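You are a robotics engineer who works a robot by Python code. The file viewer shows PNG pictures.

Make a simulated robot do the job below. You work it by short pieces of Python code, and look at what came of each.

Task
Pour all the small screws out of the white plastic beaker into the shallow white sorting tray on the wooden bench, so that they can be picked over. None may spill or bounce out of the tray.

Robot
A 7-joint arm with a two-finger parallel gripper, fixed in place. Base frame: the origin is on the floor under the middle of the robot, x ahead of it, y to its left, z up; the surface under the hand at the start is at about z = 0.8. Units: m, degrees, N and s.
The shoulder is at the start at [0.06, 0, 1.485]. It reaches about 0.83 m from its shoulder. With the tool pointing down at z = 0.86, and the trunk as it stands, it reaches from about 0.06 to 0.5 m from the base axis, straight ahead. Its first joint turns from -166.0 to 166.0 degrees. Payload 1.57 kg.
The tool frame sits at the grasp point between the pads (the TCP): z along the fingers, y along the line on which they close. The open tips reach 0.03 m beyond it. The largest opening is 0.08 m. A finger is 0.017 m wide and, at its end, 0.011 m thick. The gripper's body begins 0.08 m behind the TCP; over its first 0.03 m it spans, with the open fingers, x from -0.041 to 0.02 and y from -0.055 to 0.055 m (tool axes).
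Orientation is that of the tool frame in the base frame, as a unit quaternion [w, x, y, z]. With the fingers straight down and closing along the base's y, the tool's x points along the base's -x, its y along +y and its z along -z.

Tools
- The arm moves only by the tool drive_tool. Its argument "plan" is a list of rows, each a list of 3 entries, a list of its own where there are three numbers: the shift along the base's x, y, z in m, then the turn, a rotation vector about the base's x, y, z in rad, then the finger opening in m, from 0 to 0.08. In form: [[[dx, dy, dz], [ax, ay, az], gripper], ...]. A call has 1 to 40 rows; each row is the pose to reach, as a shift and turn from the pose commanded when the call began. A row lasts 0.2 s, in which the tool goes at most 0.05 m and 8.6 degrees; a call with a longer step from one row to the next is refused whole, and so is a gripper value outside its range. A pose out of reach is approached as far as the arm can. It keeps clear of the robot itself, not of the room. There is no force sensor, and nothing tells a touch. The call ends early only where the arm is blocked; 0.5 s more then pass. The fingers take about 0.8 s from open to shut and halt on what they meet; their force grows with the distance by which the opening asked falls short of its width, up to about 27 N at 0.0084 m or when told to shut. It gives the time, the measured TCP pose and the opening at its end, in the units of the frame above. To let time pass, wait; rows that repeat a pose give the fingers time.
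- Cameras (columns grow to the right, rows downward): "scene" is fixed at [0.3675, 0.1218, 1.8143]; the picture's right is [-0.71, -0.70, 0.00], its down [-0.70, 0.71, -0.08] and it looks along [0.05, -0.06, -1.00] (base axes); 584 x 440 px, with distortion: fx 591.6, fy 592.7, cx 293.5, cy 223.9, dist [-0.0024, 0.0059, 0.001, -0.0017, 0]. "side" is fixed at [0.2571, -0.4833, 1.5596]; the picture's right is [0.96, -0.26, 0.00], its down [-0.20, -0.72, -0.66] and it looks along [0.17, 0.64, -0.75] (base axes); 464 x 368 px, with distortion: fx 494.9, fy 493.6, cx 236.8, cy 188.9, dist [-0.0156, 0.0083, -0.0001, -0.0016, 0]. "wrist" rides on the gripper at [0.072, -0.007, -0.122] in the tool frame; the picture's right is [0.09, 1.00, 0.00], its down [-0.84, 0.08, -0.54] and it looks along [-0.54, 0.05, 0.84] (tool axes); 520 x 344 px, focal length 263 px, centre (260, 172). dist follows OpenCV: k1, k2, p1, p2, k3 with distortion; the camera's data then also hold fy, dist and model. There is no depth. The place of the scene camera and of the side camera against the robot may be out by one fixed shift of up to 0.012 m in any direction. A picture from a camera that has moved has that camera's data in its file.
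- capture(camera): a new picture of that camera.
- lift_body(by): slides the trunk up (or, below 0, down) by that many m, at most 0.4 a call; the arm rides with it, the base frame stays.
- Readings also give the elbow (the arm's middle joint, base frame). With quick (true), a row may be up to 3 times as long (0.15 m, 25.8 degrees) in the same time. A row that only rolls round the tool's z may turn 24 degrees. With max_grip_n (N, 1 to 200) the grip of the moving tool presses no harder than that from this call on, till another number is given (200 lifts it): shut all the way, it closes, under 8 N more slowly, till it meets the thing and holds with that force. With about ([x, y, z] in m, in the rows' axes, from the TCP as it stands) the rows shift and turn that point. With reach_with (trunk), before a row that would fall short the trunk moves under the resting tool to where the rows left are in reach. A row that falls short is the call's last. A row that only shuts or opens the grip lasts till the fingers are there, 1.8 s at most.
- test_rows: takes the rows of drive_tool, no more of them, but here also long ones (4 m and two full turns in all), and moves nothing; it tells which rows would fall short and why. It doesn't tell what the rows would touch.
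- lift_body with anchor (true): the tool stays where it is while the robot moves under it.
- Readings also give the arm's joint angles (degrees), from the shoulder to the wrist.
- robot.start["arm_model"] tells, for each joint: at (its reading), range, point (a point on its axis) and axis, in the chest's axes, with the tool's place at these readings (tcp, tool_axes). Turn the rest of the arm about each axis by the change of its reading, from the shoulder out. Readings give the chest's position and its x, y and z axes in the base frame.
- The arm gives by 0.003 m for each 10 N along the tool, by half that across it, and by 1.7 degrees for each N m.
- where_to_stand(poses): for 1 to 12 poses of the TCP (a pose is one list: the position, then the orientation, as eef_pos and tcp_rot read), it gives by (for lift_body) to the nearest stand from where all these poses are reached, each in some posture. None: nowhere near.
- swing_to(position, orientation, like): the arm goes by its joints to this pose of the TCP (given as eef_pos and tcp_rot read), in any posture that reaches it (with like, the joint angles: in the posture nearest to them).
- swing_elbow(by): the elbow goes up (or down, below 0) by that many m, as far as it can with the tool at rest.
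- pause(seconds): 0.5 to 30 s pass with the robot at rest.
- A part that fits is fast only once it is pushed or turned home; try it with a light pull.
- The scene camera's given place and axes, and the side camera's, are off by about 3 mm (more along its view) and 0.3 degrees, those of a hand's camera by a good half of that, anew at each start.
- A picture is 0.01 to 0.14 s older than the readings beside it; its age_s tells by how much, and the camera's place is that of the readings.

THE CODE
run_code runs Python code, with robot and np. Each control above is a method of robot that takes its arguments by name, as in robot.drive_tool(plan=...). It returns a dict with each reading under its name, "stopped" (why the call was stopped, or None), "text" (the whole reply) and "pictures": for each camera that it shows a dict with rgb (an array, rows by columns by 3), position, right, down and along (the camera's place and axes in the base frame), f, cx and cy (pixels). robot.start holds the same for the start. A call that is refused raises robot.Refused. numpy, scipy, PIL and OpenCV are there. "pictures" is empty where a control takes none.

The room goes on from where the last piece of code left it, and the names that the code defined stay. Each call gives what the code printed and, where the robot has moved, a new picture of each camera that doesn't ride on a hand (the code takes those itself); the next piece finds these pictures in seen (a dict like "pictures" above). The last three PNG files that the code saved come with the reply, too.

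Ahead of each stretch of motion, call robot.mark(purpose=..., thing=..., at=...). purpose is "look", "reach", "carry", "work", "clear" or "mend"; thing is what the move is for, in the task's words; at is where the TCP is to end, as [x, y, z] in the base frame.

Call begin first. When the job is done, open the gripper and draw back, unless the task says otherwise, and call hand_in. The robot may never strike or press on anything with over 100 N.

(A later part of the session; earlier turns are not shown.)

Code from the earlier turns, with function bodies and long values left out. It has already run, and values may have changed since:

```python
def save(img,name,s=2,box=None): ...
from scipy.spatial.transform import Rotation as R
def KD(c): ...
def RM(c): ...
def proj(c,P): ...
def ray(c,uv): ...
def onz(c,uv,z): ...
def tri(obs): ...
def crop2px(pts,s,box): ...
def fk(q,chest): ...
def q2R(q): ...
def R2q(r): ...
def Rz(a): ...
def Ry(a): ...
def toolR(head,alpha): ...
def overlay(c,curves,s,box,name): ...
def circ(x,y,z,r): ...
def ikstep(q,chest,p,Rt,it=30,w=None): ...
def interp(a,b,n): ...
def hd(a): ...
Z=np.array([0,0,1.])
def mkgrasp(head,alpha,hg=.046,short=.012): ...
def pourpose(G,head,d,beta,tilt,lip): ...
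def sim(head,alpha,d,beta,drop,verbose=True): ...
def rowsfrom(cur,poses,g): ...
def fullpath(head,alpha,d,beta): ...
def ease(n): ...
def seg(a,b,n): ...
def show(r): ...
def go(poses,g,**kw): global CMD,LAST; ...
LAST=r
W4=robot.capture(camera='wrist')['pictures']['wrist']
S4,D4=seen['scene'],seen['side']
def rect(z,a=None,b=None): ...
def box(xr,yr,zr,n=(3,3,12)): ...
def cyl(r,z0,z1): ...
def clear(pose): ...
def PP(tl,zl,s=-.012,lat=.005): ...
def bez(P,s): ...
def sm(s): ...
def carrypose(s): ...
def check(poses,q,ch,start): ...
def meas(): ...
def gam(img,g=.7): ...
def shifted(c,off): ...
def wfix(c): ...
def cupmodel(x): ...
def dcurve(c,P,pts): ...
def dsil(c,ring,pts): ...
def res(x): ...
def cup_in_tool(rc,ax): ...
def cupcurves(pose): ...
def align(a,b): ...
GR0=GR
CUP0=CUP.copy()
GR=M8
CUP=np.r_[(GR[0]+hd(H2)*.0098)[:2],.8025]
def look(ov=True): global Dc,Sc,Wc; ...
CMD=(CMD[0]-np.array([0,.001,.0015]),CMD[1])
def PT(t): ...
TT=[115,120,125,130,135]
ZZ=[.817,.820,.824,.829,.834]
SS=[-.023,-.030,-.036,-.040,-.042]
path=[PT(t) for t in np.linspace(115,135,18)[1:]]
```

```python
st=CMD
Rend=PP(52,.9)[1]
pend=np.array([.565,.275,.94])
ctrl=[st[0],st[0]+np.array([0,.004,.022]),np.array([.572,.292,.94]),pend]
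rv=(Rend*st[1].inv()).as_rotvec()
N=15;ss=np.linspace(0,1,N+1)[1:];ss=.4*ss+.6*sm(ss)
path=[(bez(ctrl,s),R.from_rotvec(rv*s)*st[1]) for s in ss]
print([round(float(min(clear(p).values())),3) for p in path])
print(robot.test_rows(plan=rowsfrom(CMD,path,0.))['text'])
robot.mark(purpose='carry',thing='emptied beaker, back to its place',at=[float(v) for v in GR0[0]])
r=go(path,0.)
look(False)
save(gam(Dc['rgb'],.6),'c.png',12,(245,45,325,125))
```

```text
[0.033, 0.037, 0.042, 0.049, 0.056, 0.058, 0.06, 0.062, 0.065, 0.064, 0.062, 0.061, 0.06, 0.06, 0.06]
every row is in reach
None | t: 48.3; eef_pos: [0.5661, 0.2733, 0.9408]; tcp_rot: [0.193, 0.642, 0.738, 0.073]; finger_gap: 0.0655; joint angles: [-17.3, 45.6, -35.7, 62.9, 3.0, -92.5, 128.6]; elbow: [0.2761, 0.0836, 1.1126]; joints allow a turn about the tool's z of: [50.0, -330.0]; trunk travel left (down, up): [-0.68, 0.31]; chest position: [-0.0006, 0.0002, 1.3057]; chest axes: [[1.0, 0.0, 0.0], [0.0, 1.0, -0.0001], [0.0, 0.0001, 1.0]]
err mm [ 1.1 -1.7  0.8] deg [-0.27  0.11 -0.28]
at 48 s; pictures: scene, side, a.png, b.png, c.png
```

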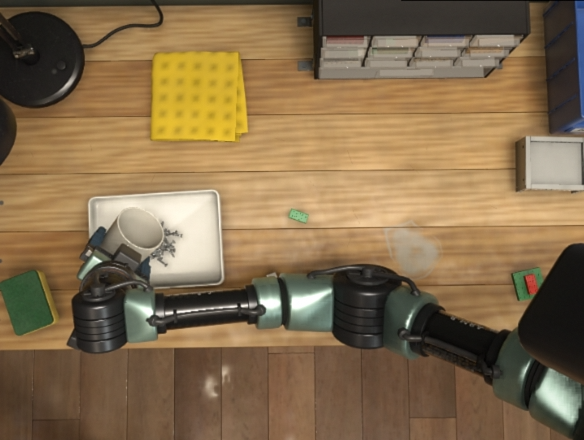

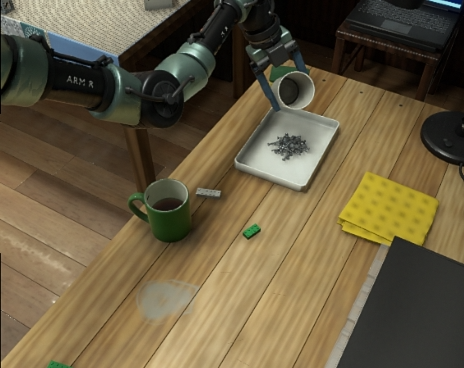

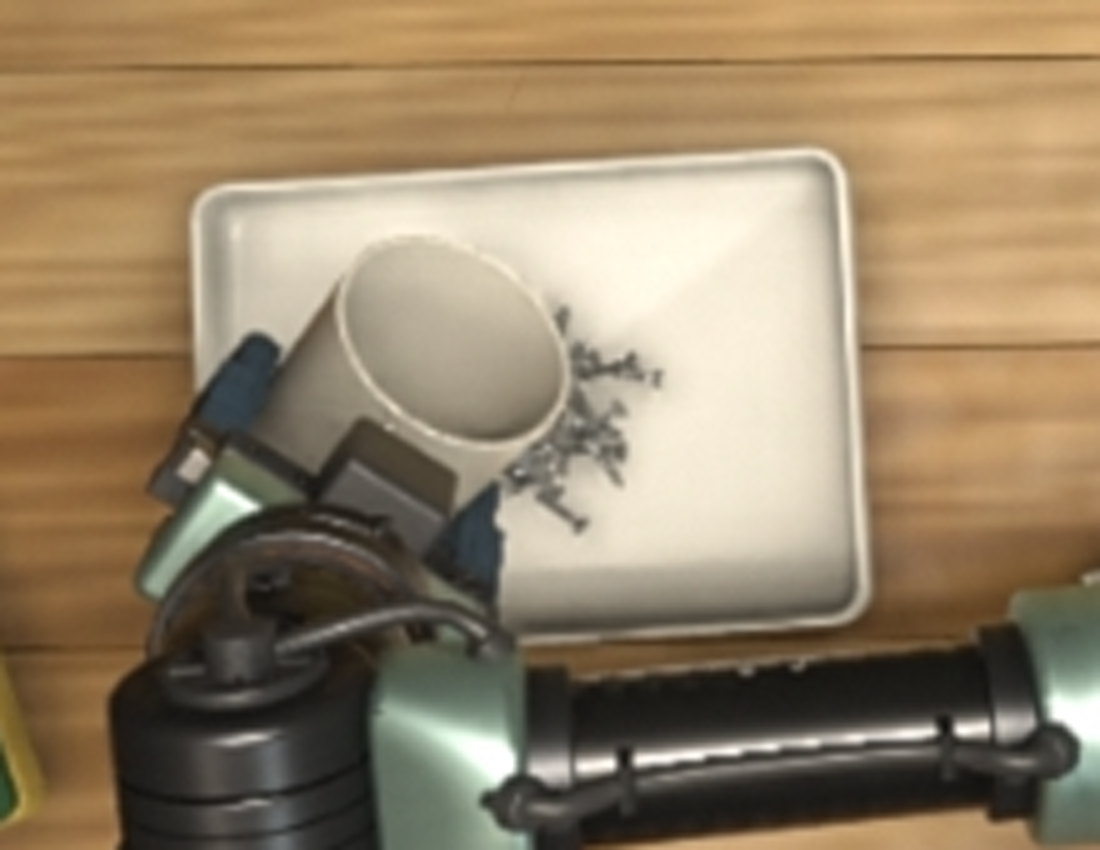

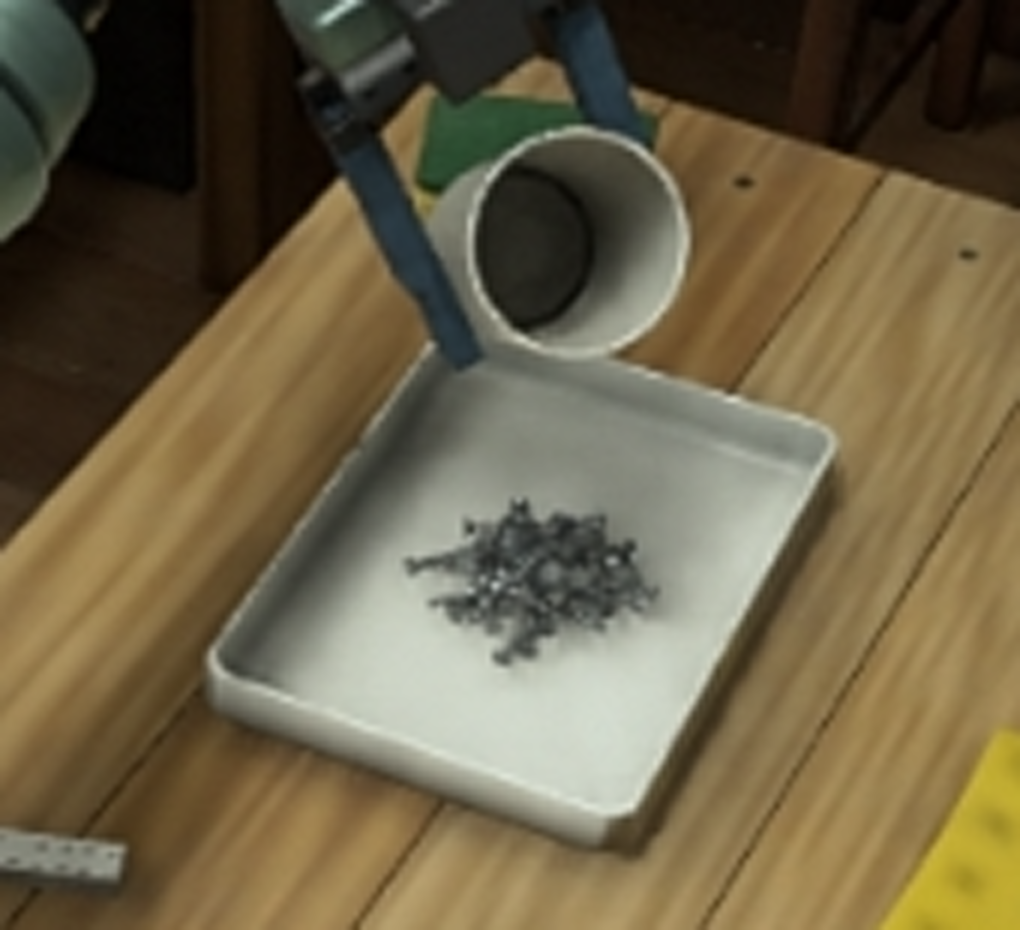

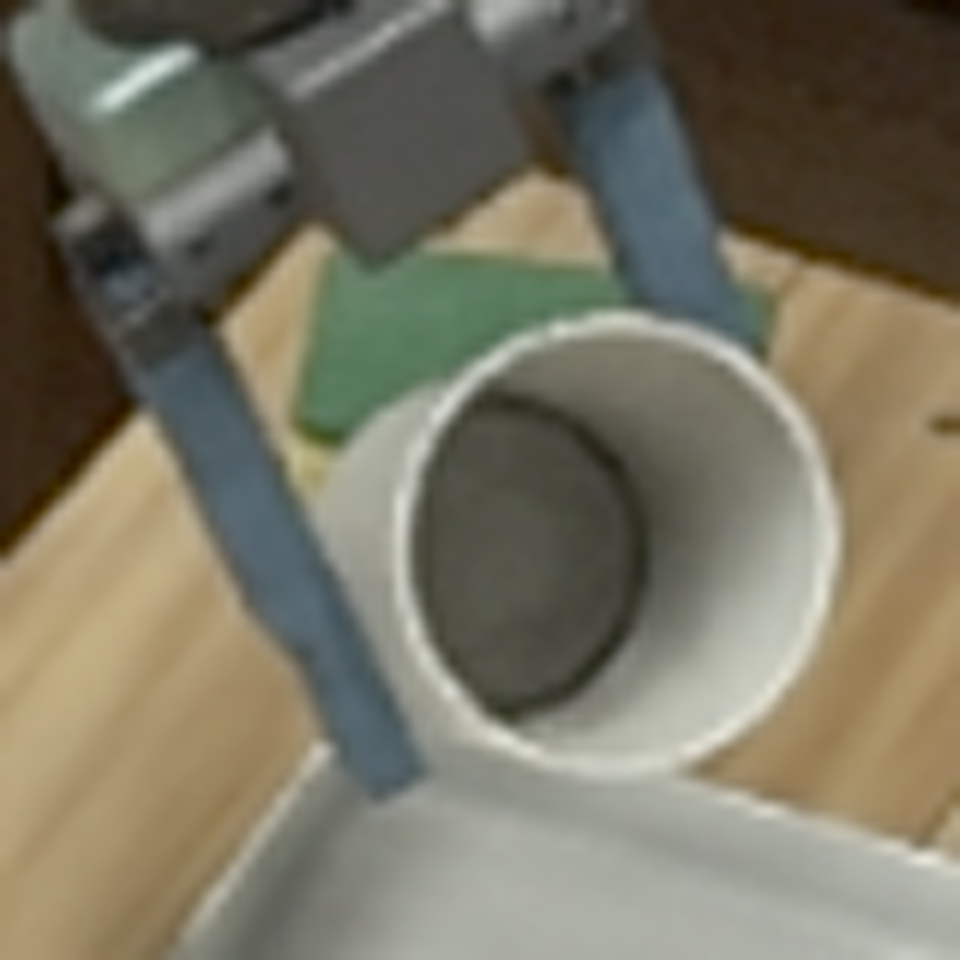

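```python
st=CMD
Rp=Rz(4)*GR[1]
pp=np.array([CUP0[0],CUP0[1],.8])+Rz(4).apply(GR[0]-CUP);print(pp,GR0[0])
pp[2]=.8535
ctrl=[st[0],np.array([.55,.2,.965]),np.array([.50,-.02,.965]),pp+Z*.12,pp]
rv=(Rp*st[1].inv()).as_rotvec()
N=26;ss=np.linspace(0,1,N+1)[1:];ss=.15*ss+.85*sm(ss)
path=[(bez(ctrl,s),R.from_rotvec(rv*(.3*min(s/.78,1)+.7*sm(s/.78)))*st[1]) for s in ss]
check(path,LAST['joint angles'],np.array(LAST['chest position']),st)
print(robot.test_rows(plan=rowsfrom(CMD,path,0.))['text'])
```

```text
[ 0.45649537 -0.0934361   0.8532    ] [ 0.457  -0.0935  0.8524]
[0.564 0.272 0.941] tilt 52 step 0.003 0.3 [-17.  45. -36.  64.   3. -93. 128.] e0.000 elb [0.27 0.08 1.11] cup 0.062
[0.563 0.267 0.942] tilt 51 step 0.006 0.7 [-16.  44. -36.  66.   2. -93. 127.] e0.000 elb [0.27 0.08 1.11] cup 0.064
[0.562 0.258 0.945] tilt 51 step 0.009 1.1 [-14.  43. -37.  69.   2. -95. 126.] e0.000 elb [0.27 0.07 1.1 ] cup 0.068
[0.559 0.247 0.947] tilt 50 step 0.012 1.8 [-12.  41. -38.  72.   1. -96. 124.] e0.000 elb [0.27 0.06 1.1 ] cup 0.073
[0.556 0.232 0.949] tilt 48 step 0.015 2.6 [ -9.  39. -39.  77.  -1. -97. 121.] e0.000 elb [0.26 0.05 1.09] cup 0.079
[0.552 0.214 0.952] tilt 46 step 0.019 3.5 [ -6.  36. -41.  82.  -3. -98. 117.] e0.000 elb [0.25 0.04 1.08] cup 0.083
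[0.547 0.193 0.954] tilt 43 step 0.022 4.4 [ -1.  33. -44.  87.  -6. -99. 111.] e0.000 elb [0.24 0.03 1.07] cup 0.081
[0.541 0.169 0.957] tilt 40 step 0.025 5.3 [  4.  29. -47.  93.  -9. -99. 104.] e0.000 elb [0.23 0.01 1.05] cup 0.074
[0.534 0.142 0.958] tilt 36 step 0.027 6.1 [ 11.  25. -50.  99. -13. -97.  96.] e0.000 elb [ 0.2  -0.    1.04] cup 0.068
[0.527 0.114 0.96 ] tilt 32 step 0.029 6.8 [ 18.  19. -54. 106. -18. -94.  86.] e0.000 elb [ 0.17 -0.01  1.03] cup 0.069
[0.519 0.086 0.96 ] tilt 27 step 0.030 7.2 [ 27.  11. -56. 111. -23. -88.  73.] e0.000 elb [ 0.14 -0.01  1.01] cup 0.075
[0.511 0.058 0.96 ] tilt 22 step 0.029 7.4 [ 35.   1. -55. 116. -27. -79.  58.] e0.000 elb [0.09 0.01 1.01] cam 0.079
[0.503 0.03  0.959] tilt 17 step 0.028 7.2 [ 38.  -8. -50. 120. -28. -68.  42.] e0.000 elb [0.06 0.03 1.01] cam 0.066
[0.495 0.005 0.956] tilt 12 step 0.026 6.8 [ 39. -14. -42. 122. -23. -60.  27.] e0.000 elb [0.03 0.05 1.01] cam 0.065
[ 0.487 -0.017  0.952] tilt 8 step 0.024 6.0 [ 37. -18. -35. 124. -16. -53.  14.] e0.000 elb [0.01 0.06 1.01] cam 0.061
[ 0.481 -0.036  0.947] tilt 5 step 0.021 5.0 [ 36. -20. -27. 124.  -8. -48.   2.] e0.000 elb [0.   0.06 1.02] cam 0.063
[ 0.474 -0.053  0.94 ] tilt 2 step 0.019 3.8 [ 34. -22. -21. 124.   0. -44.  -7.] e0.000 elb [-0.    0.06  1.02] cam 0.073
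[ 0.469 -0.066  0.931] tilt 0 step 0.016 2.6 [ 32. -22. -16. 122.   7. -42. -14.] e0.000 elb [-0.01  0.05  1.02] cup 0.073
[ 0.465 -0.076  0.921] tilt 0 step 0.015 0.6 [ 31. -23. -13. 121.  11. -40. -18.] e0.000 elb [-0.01  0.05  1.02] cup 0.064
[ 0.462 -0.083  0.91 ] tilt 0 step 0.014 0.0 [ 30. -23. -11. 119.  14. -38. -21.] e0.000 elb [-0.01  0.05  1.02] cup 0.053
[ 0.46  -0.088  0.898] tilt 0 step 0.013 0.0 [ 29. -23.  -9. 117.  16. -36. -23.] e0.000 elb [-0.02  0.05  1.02] cup 0.041
[ 0.458 -0.091  0.886] tilt 0 step 0.012 0.0 [ 29. -23.  -8. 114.  18. -34. -25.] e0.000 elb [-0.02  0.05  1.02] cup 0.029
[ 0.457 -0.092  0.875] tilt 0 step 0.011 0.0 [ 28. -22.  -7. 112.  20. -32. -26.] e0.000 elb [-0.02  0.04  1.02] cup 0.018
[ 0.457 -0.093  0.865] tilt 0 step 0.010 0.0 [ 28. -22.  -6. 110.  21. -31. -27.] e0.000 elb [-0.02  0.04  1.02] cup 0.008
[ 0.457 -0.093  0.858] tilt 0 step 0.007 0.0 [ 27. -22.  -6. 109.  22. -29. -28.] e0.000 elb [-0.01  0.04  1.02] cup 0.001
[ 0.456 -0.093  0.854] tilt 0 step 0.004 0.0 [ 27. -22.  -6. 108.  23. -29. -29.] e0.000 elb [-0.01  0.04  1.02] cup -0.004
every row is in reach
at 48 s; pictures: scene, side
```

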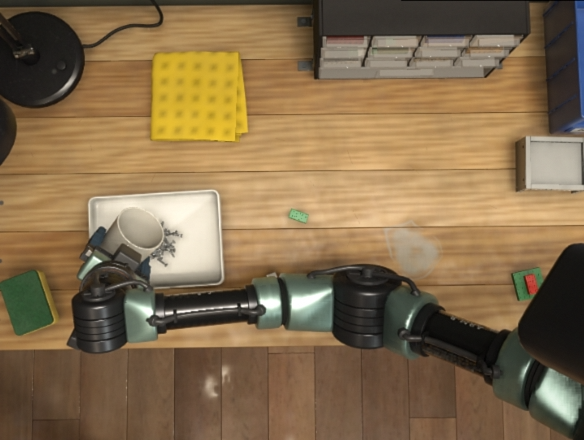

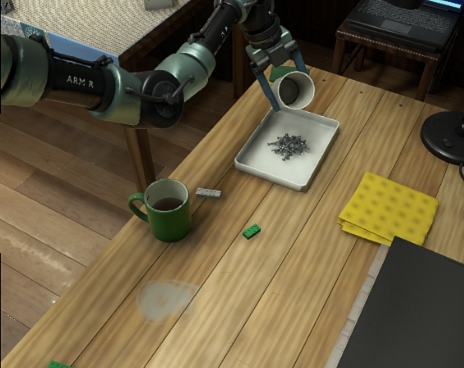

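```python
robot.mark(purpose='carry',thing='emptied beaker, back to its place',at=[float(v) for v in pp])
path=path[:-2]+[(pp+Z*.005,Rp),(pp+Z*.0015,Rp),(pp-Z*.0008,Rp)]
r=go(path,0.)
Wc=robot.capture(camera='wrist')['pictures']['wrist']
save(np.hstack([W4['rgb'][20:140,180:360],Wc['rgb'][20:140,180:360]]),'c.png',4)
save(robot.capture(camera='scene')['pictures']['scene']['rgb'],'a.png',8,(290,80,410,200))
```

```text
None | t: 54.1; eef_pos: [0.4577, -0.094, 0.8519]; tcp_rot: [0.505, 0.062, 0.86, -0.035]; finger_gap: 0.0655; joint angles: [27.9, -22.0, -6.4, 107.2, 24.0, -27.9, -30.4]; elbow: [-0.0145, 0.042, 1.0164]; joints allow a turn about the tool's z of: [290.0, -290.0]; trunk travel left (down, up): [-0.68, 0.31]; chest position: [-0.0006, 0.0006, 1.3051]; chest axes: [[1.0, 0.0, 0.0001], [0.0, 1.0, 0.0], [-0.0001, 0.0, 1.0]]
err mm [ 1.2 -0.6 -0.8] deg [-0.02 -0.5  -0.14]
at 54 s; pictures: scene, side, c.png, a.png
```

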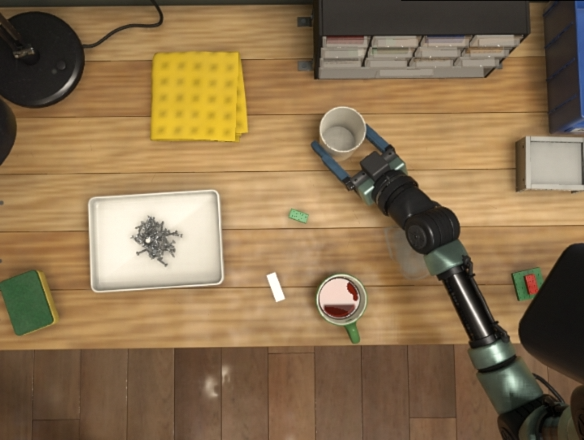

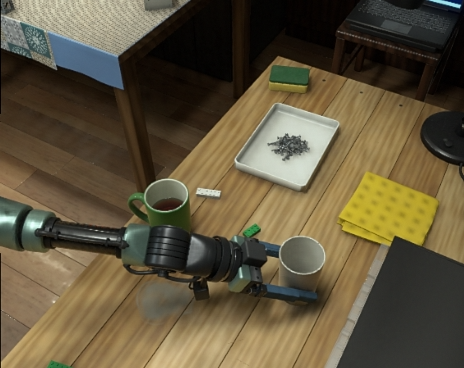

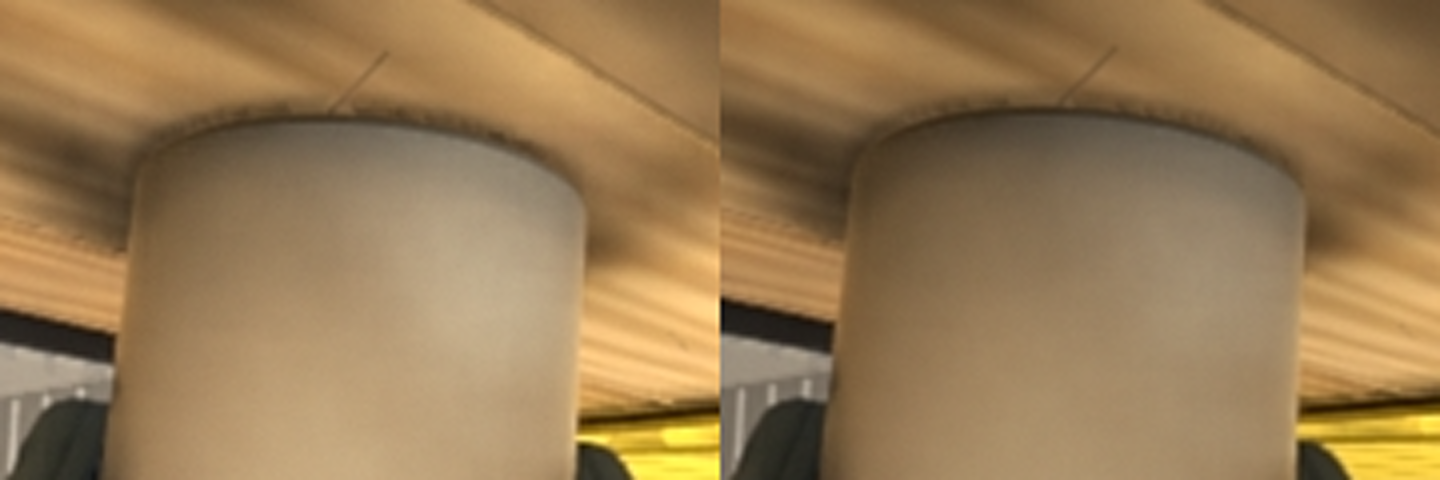

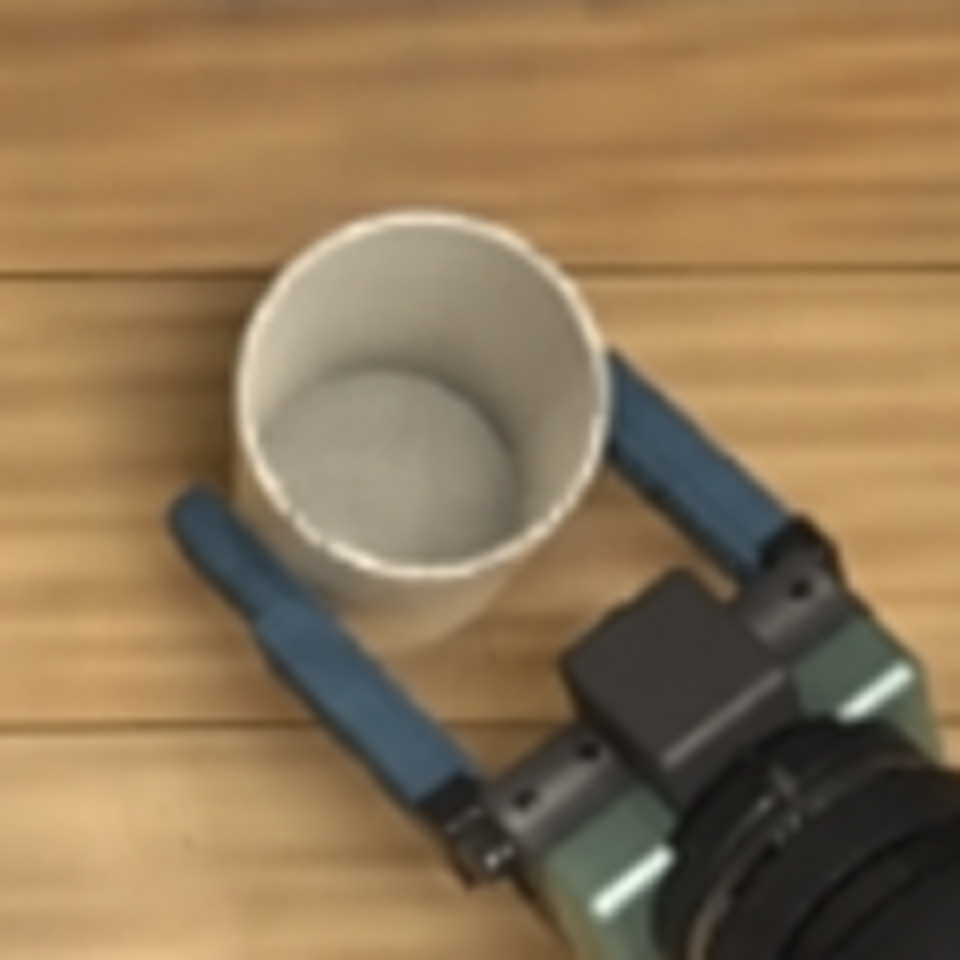

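```python
st=CMD;tz=st[1].apply(Z)
endp=st[0]-.10*tz+Z*.05
ctrl=[st[0],st[0]-.085*tz,endp]
robot.mark(purpose='clear',thing='white plastic beaker',at=[float(v) for v in endp])
path=[st,st]+[(bez(ctrl,s),st[1]) for s in ease(8)]
print(robot.test_rows(plan=rowsfrom(CMD,path,.08))['text'])
r=go(path,.08)
Sf=robot.capture(camera='scene')['pictures']['scene'];Df=robot.capture(camera='side')['pictures']['side']
save(Sf['rgb'],'a.png',2.5);save(Df['rgb'],'b.png',3)
save(np.hstack([np.abs(Sf['rgb'].astype(int)-S4['rgb']).astype(np.uint8)[:368],np.abs(Df['rgb'].astype(int)-D4['rgb']).astype(np.uint8)]),'c.png',1.6)
```

```text
every row is in reach
None | t: 56.7; eef_pos: [0.3694, -0.0831, 0.9505]; tcp_rot: [0.503, 0.062, 0.862, -0.035]; finger_gap: 0.0799; joint angles: [28.3, -40.8, -1.5, 137.1, 25.5, -40.3, -30.4]; elbow: [-0.0911, 0.0821, 1.0606]; joints allow a turn about the tool's z of: [270.0, -250.0]; trunk travel left (down, up): [-0.68, 0.31]; chest position: [-0.0005, 0.0006, 1.3049]; chest axes: [[1.0, 0.0, 0.0], [0.0, 1.0, 0.0], [0.0, 0.0, 1.0]]
err mm [-1.  -1.7 -1.7] deg [ 0.   -0.19 -0.13]
at 57 s; pictures: scene, side, a.png, b.png, c.png
```

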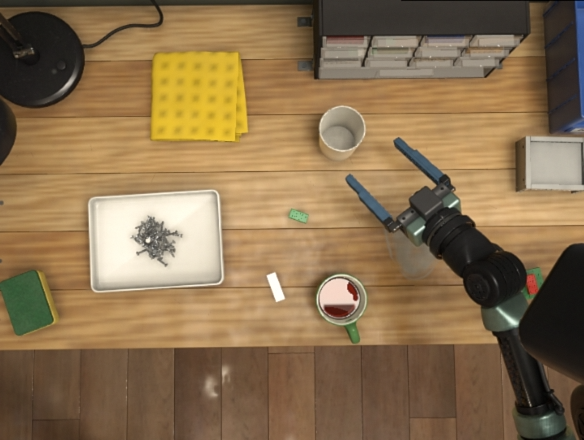

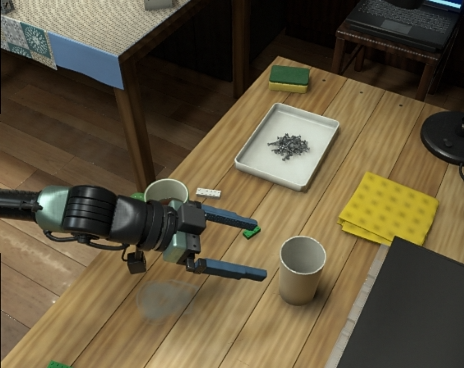

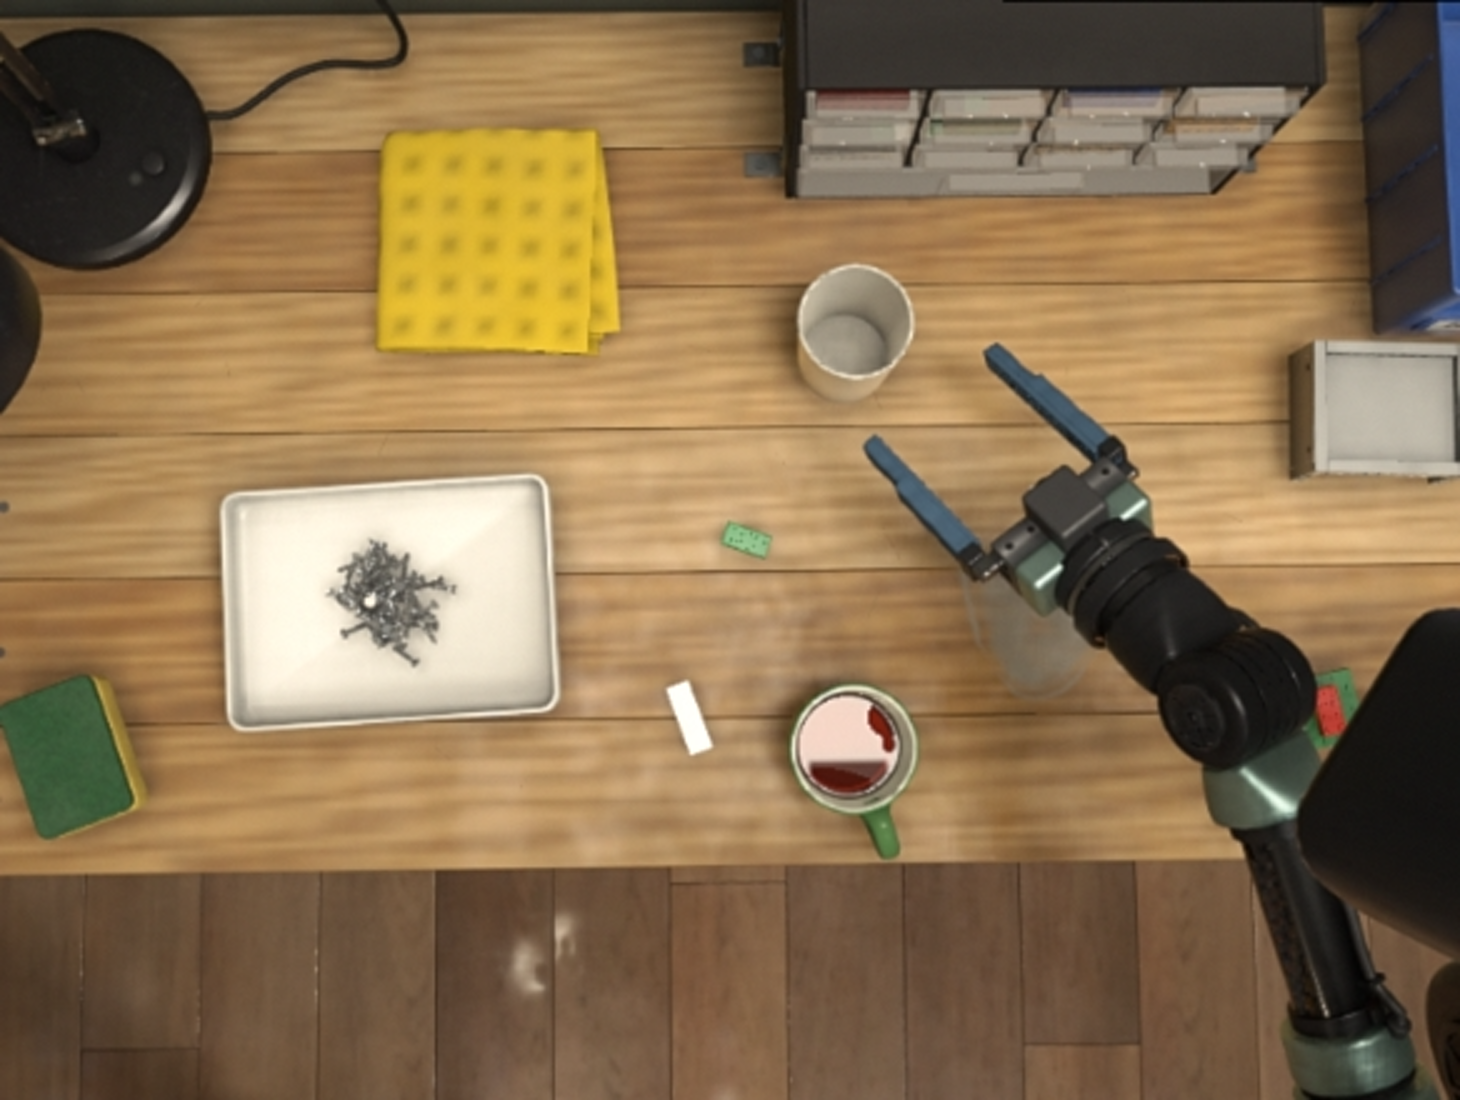

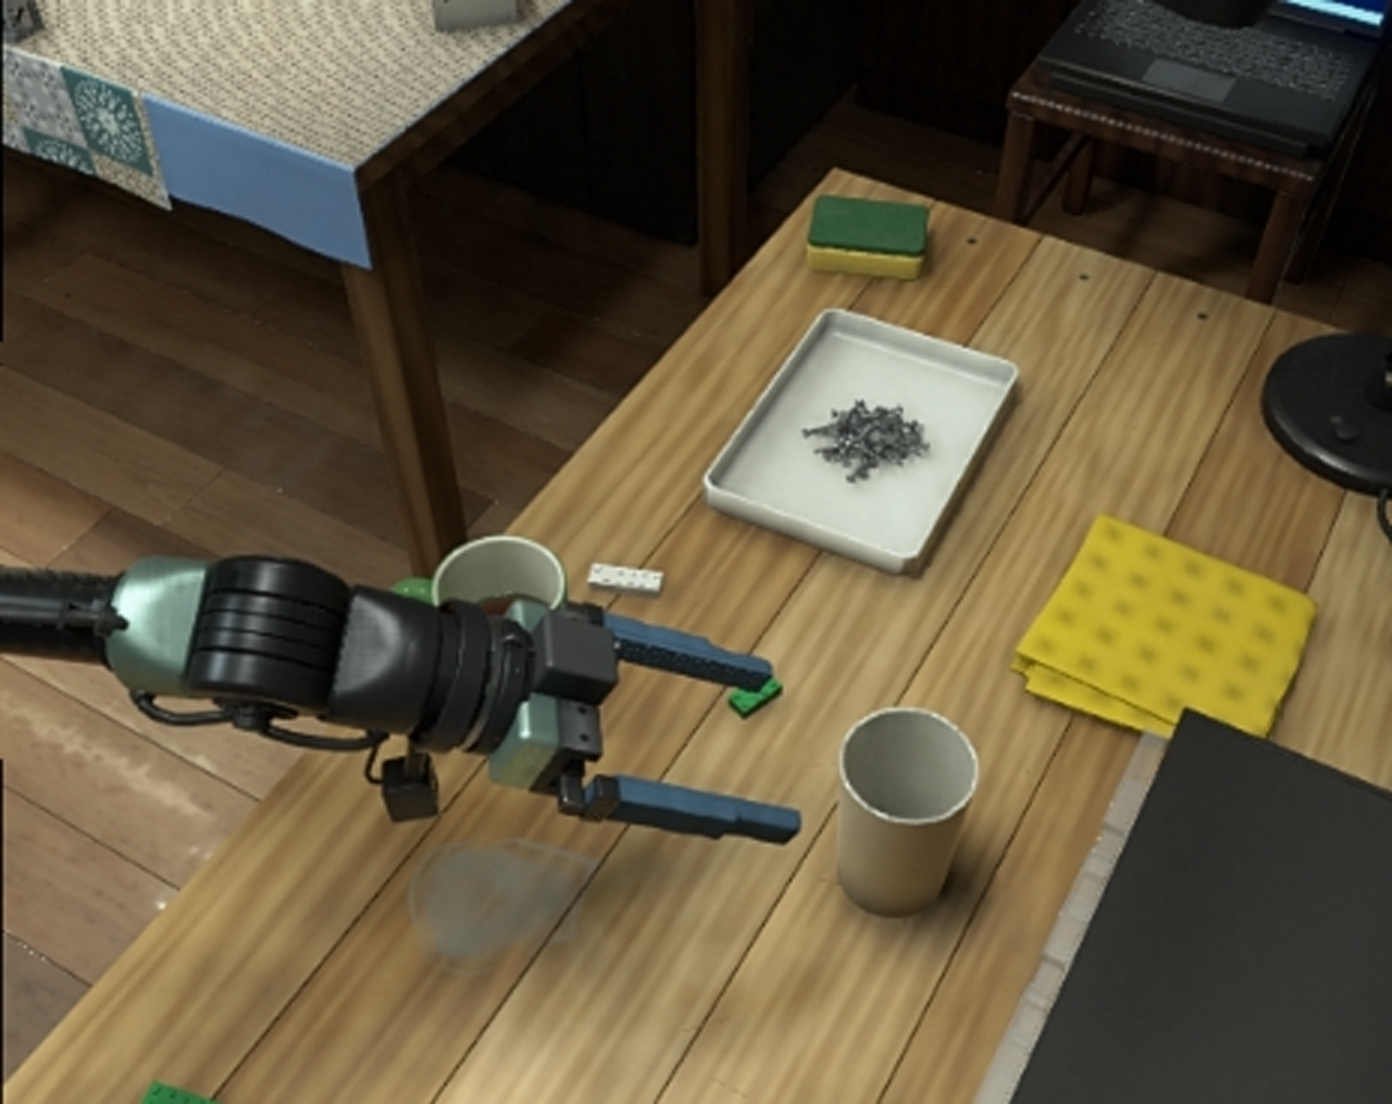

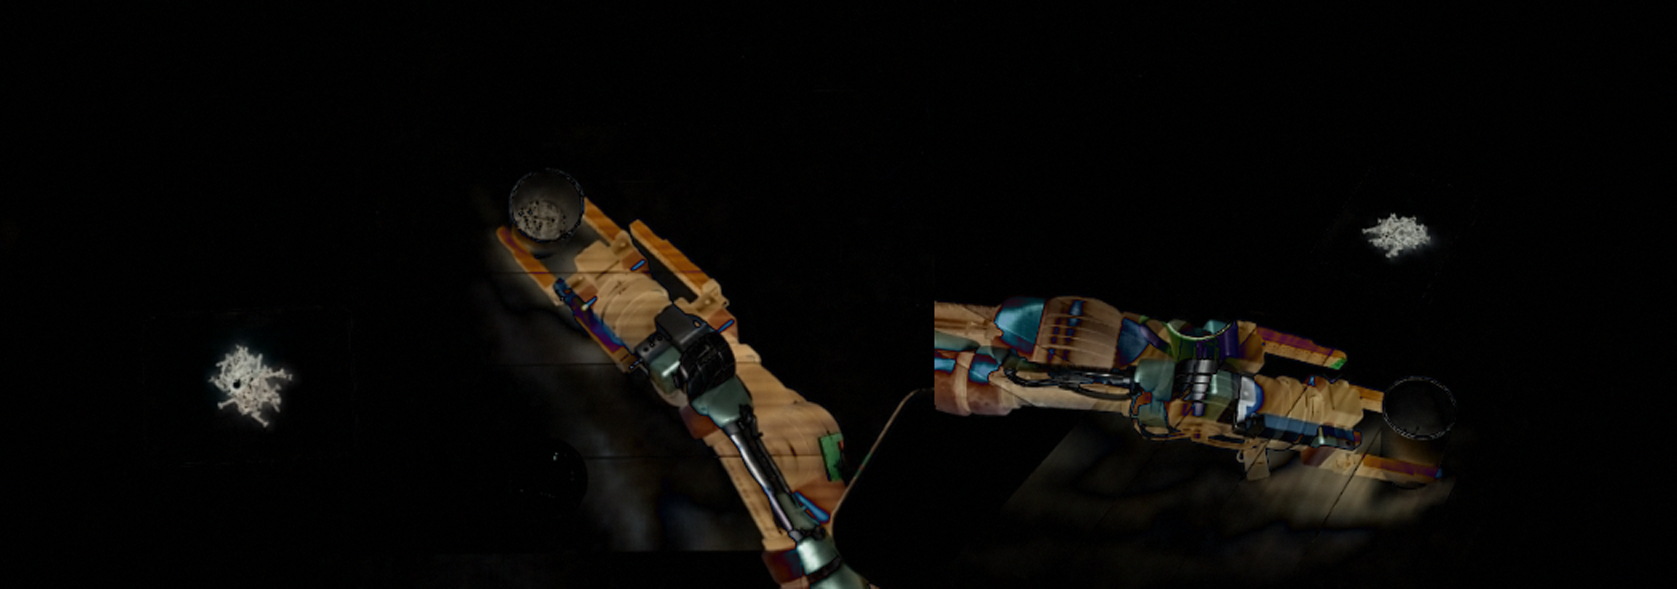

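Request:
hand_in()

```text
Handed in.
```

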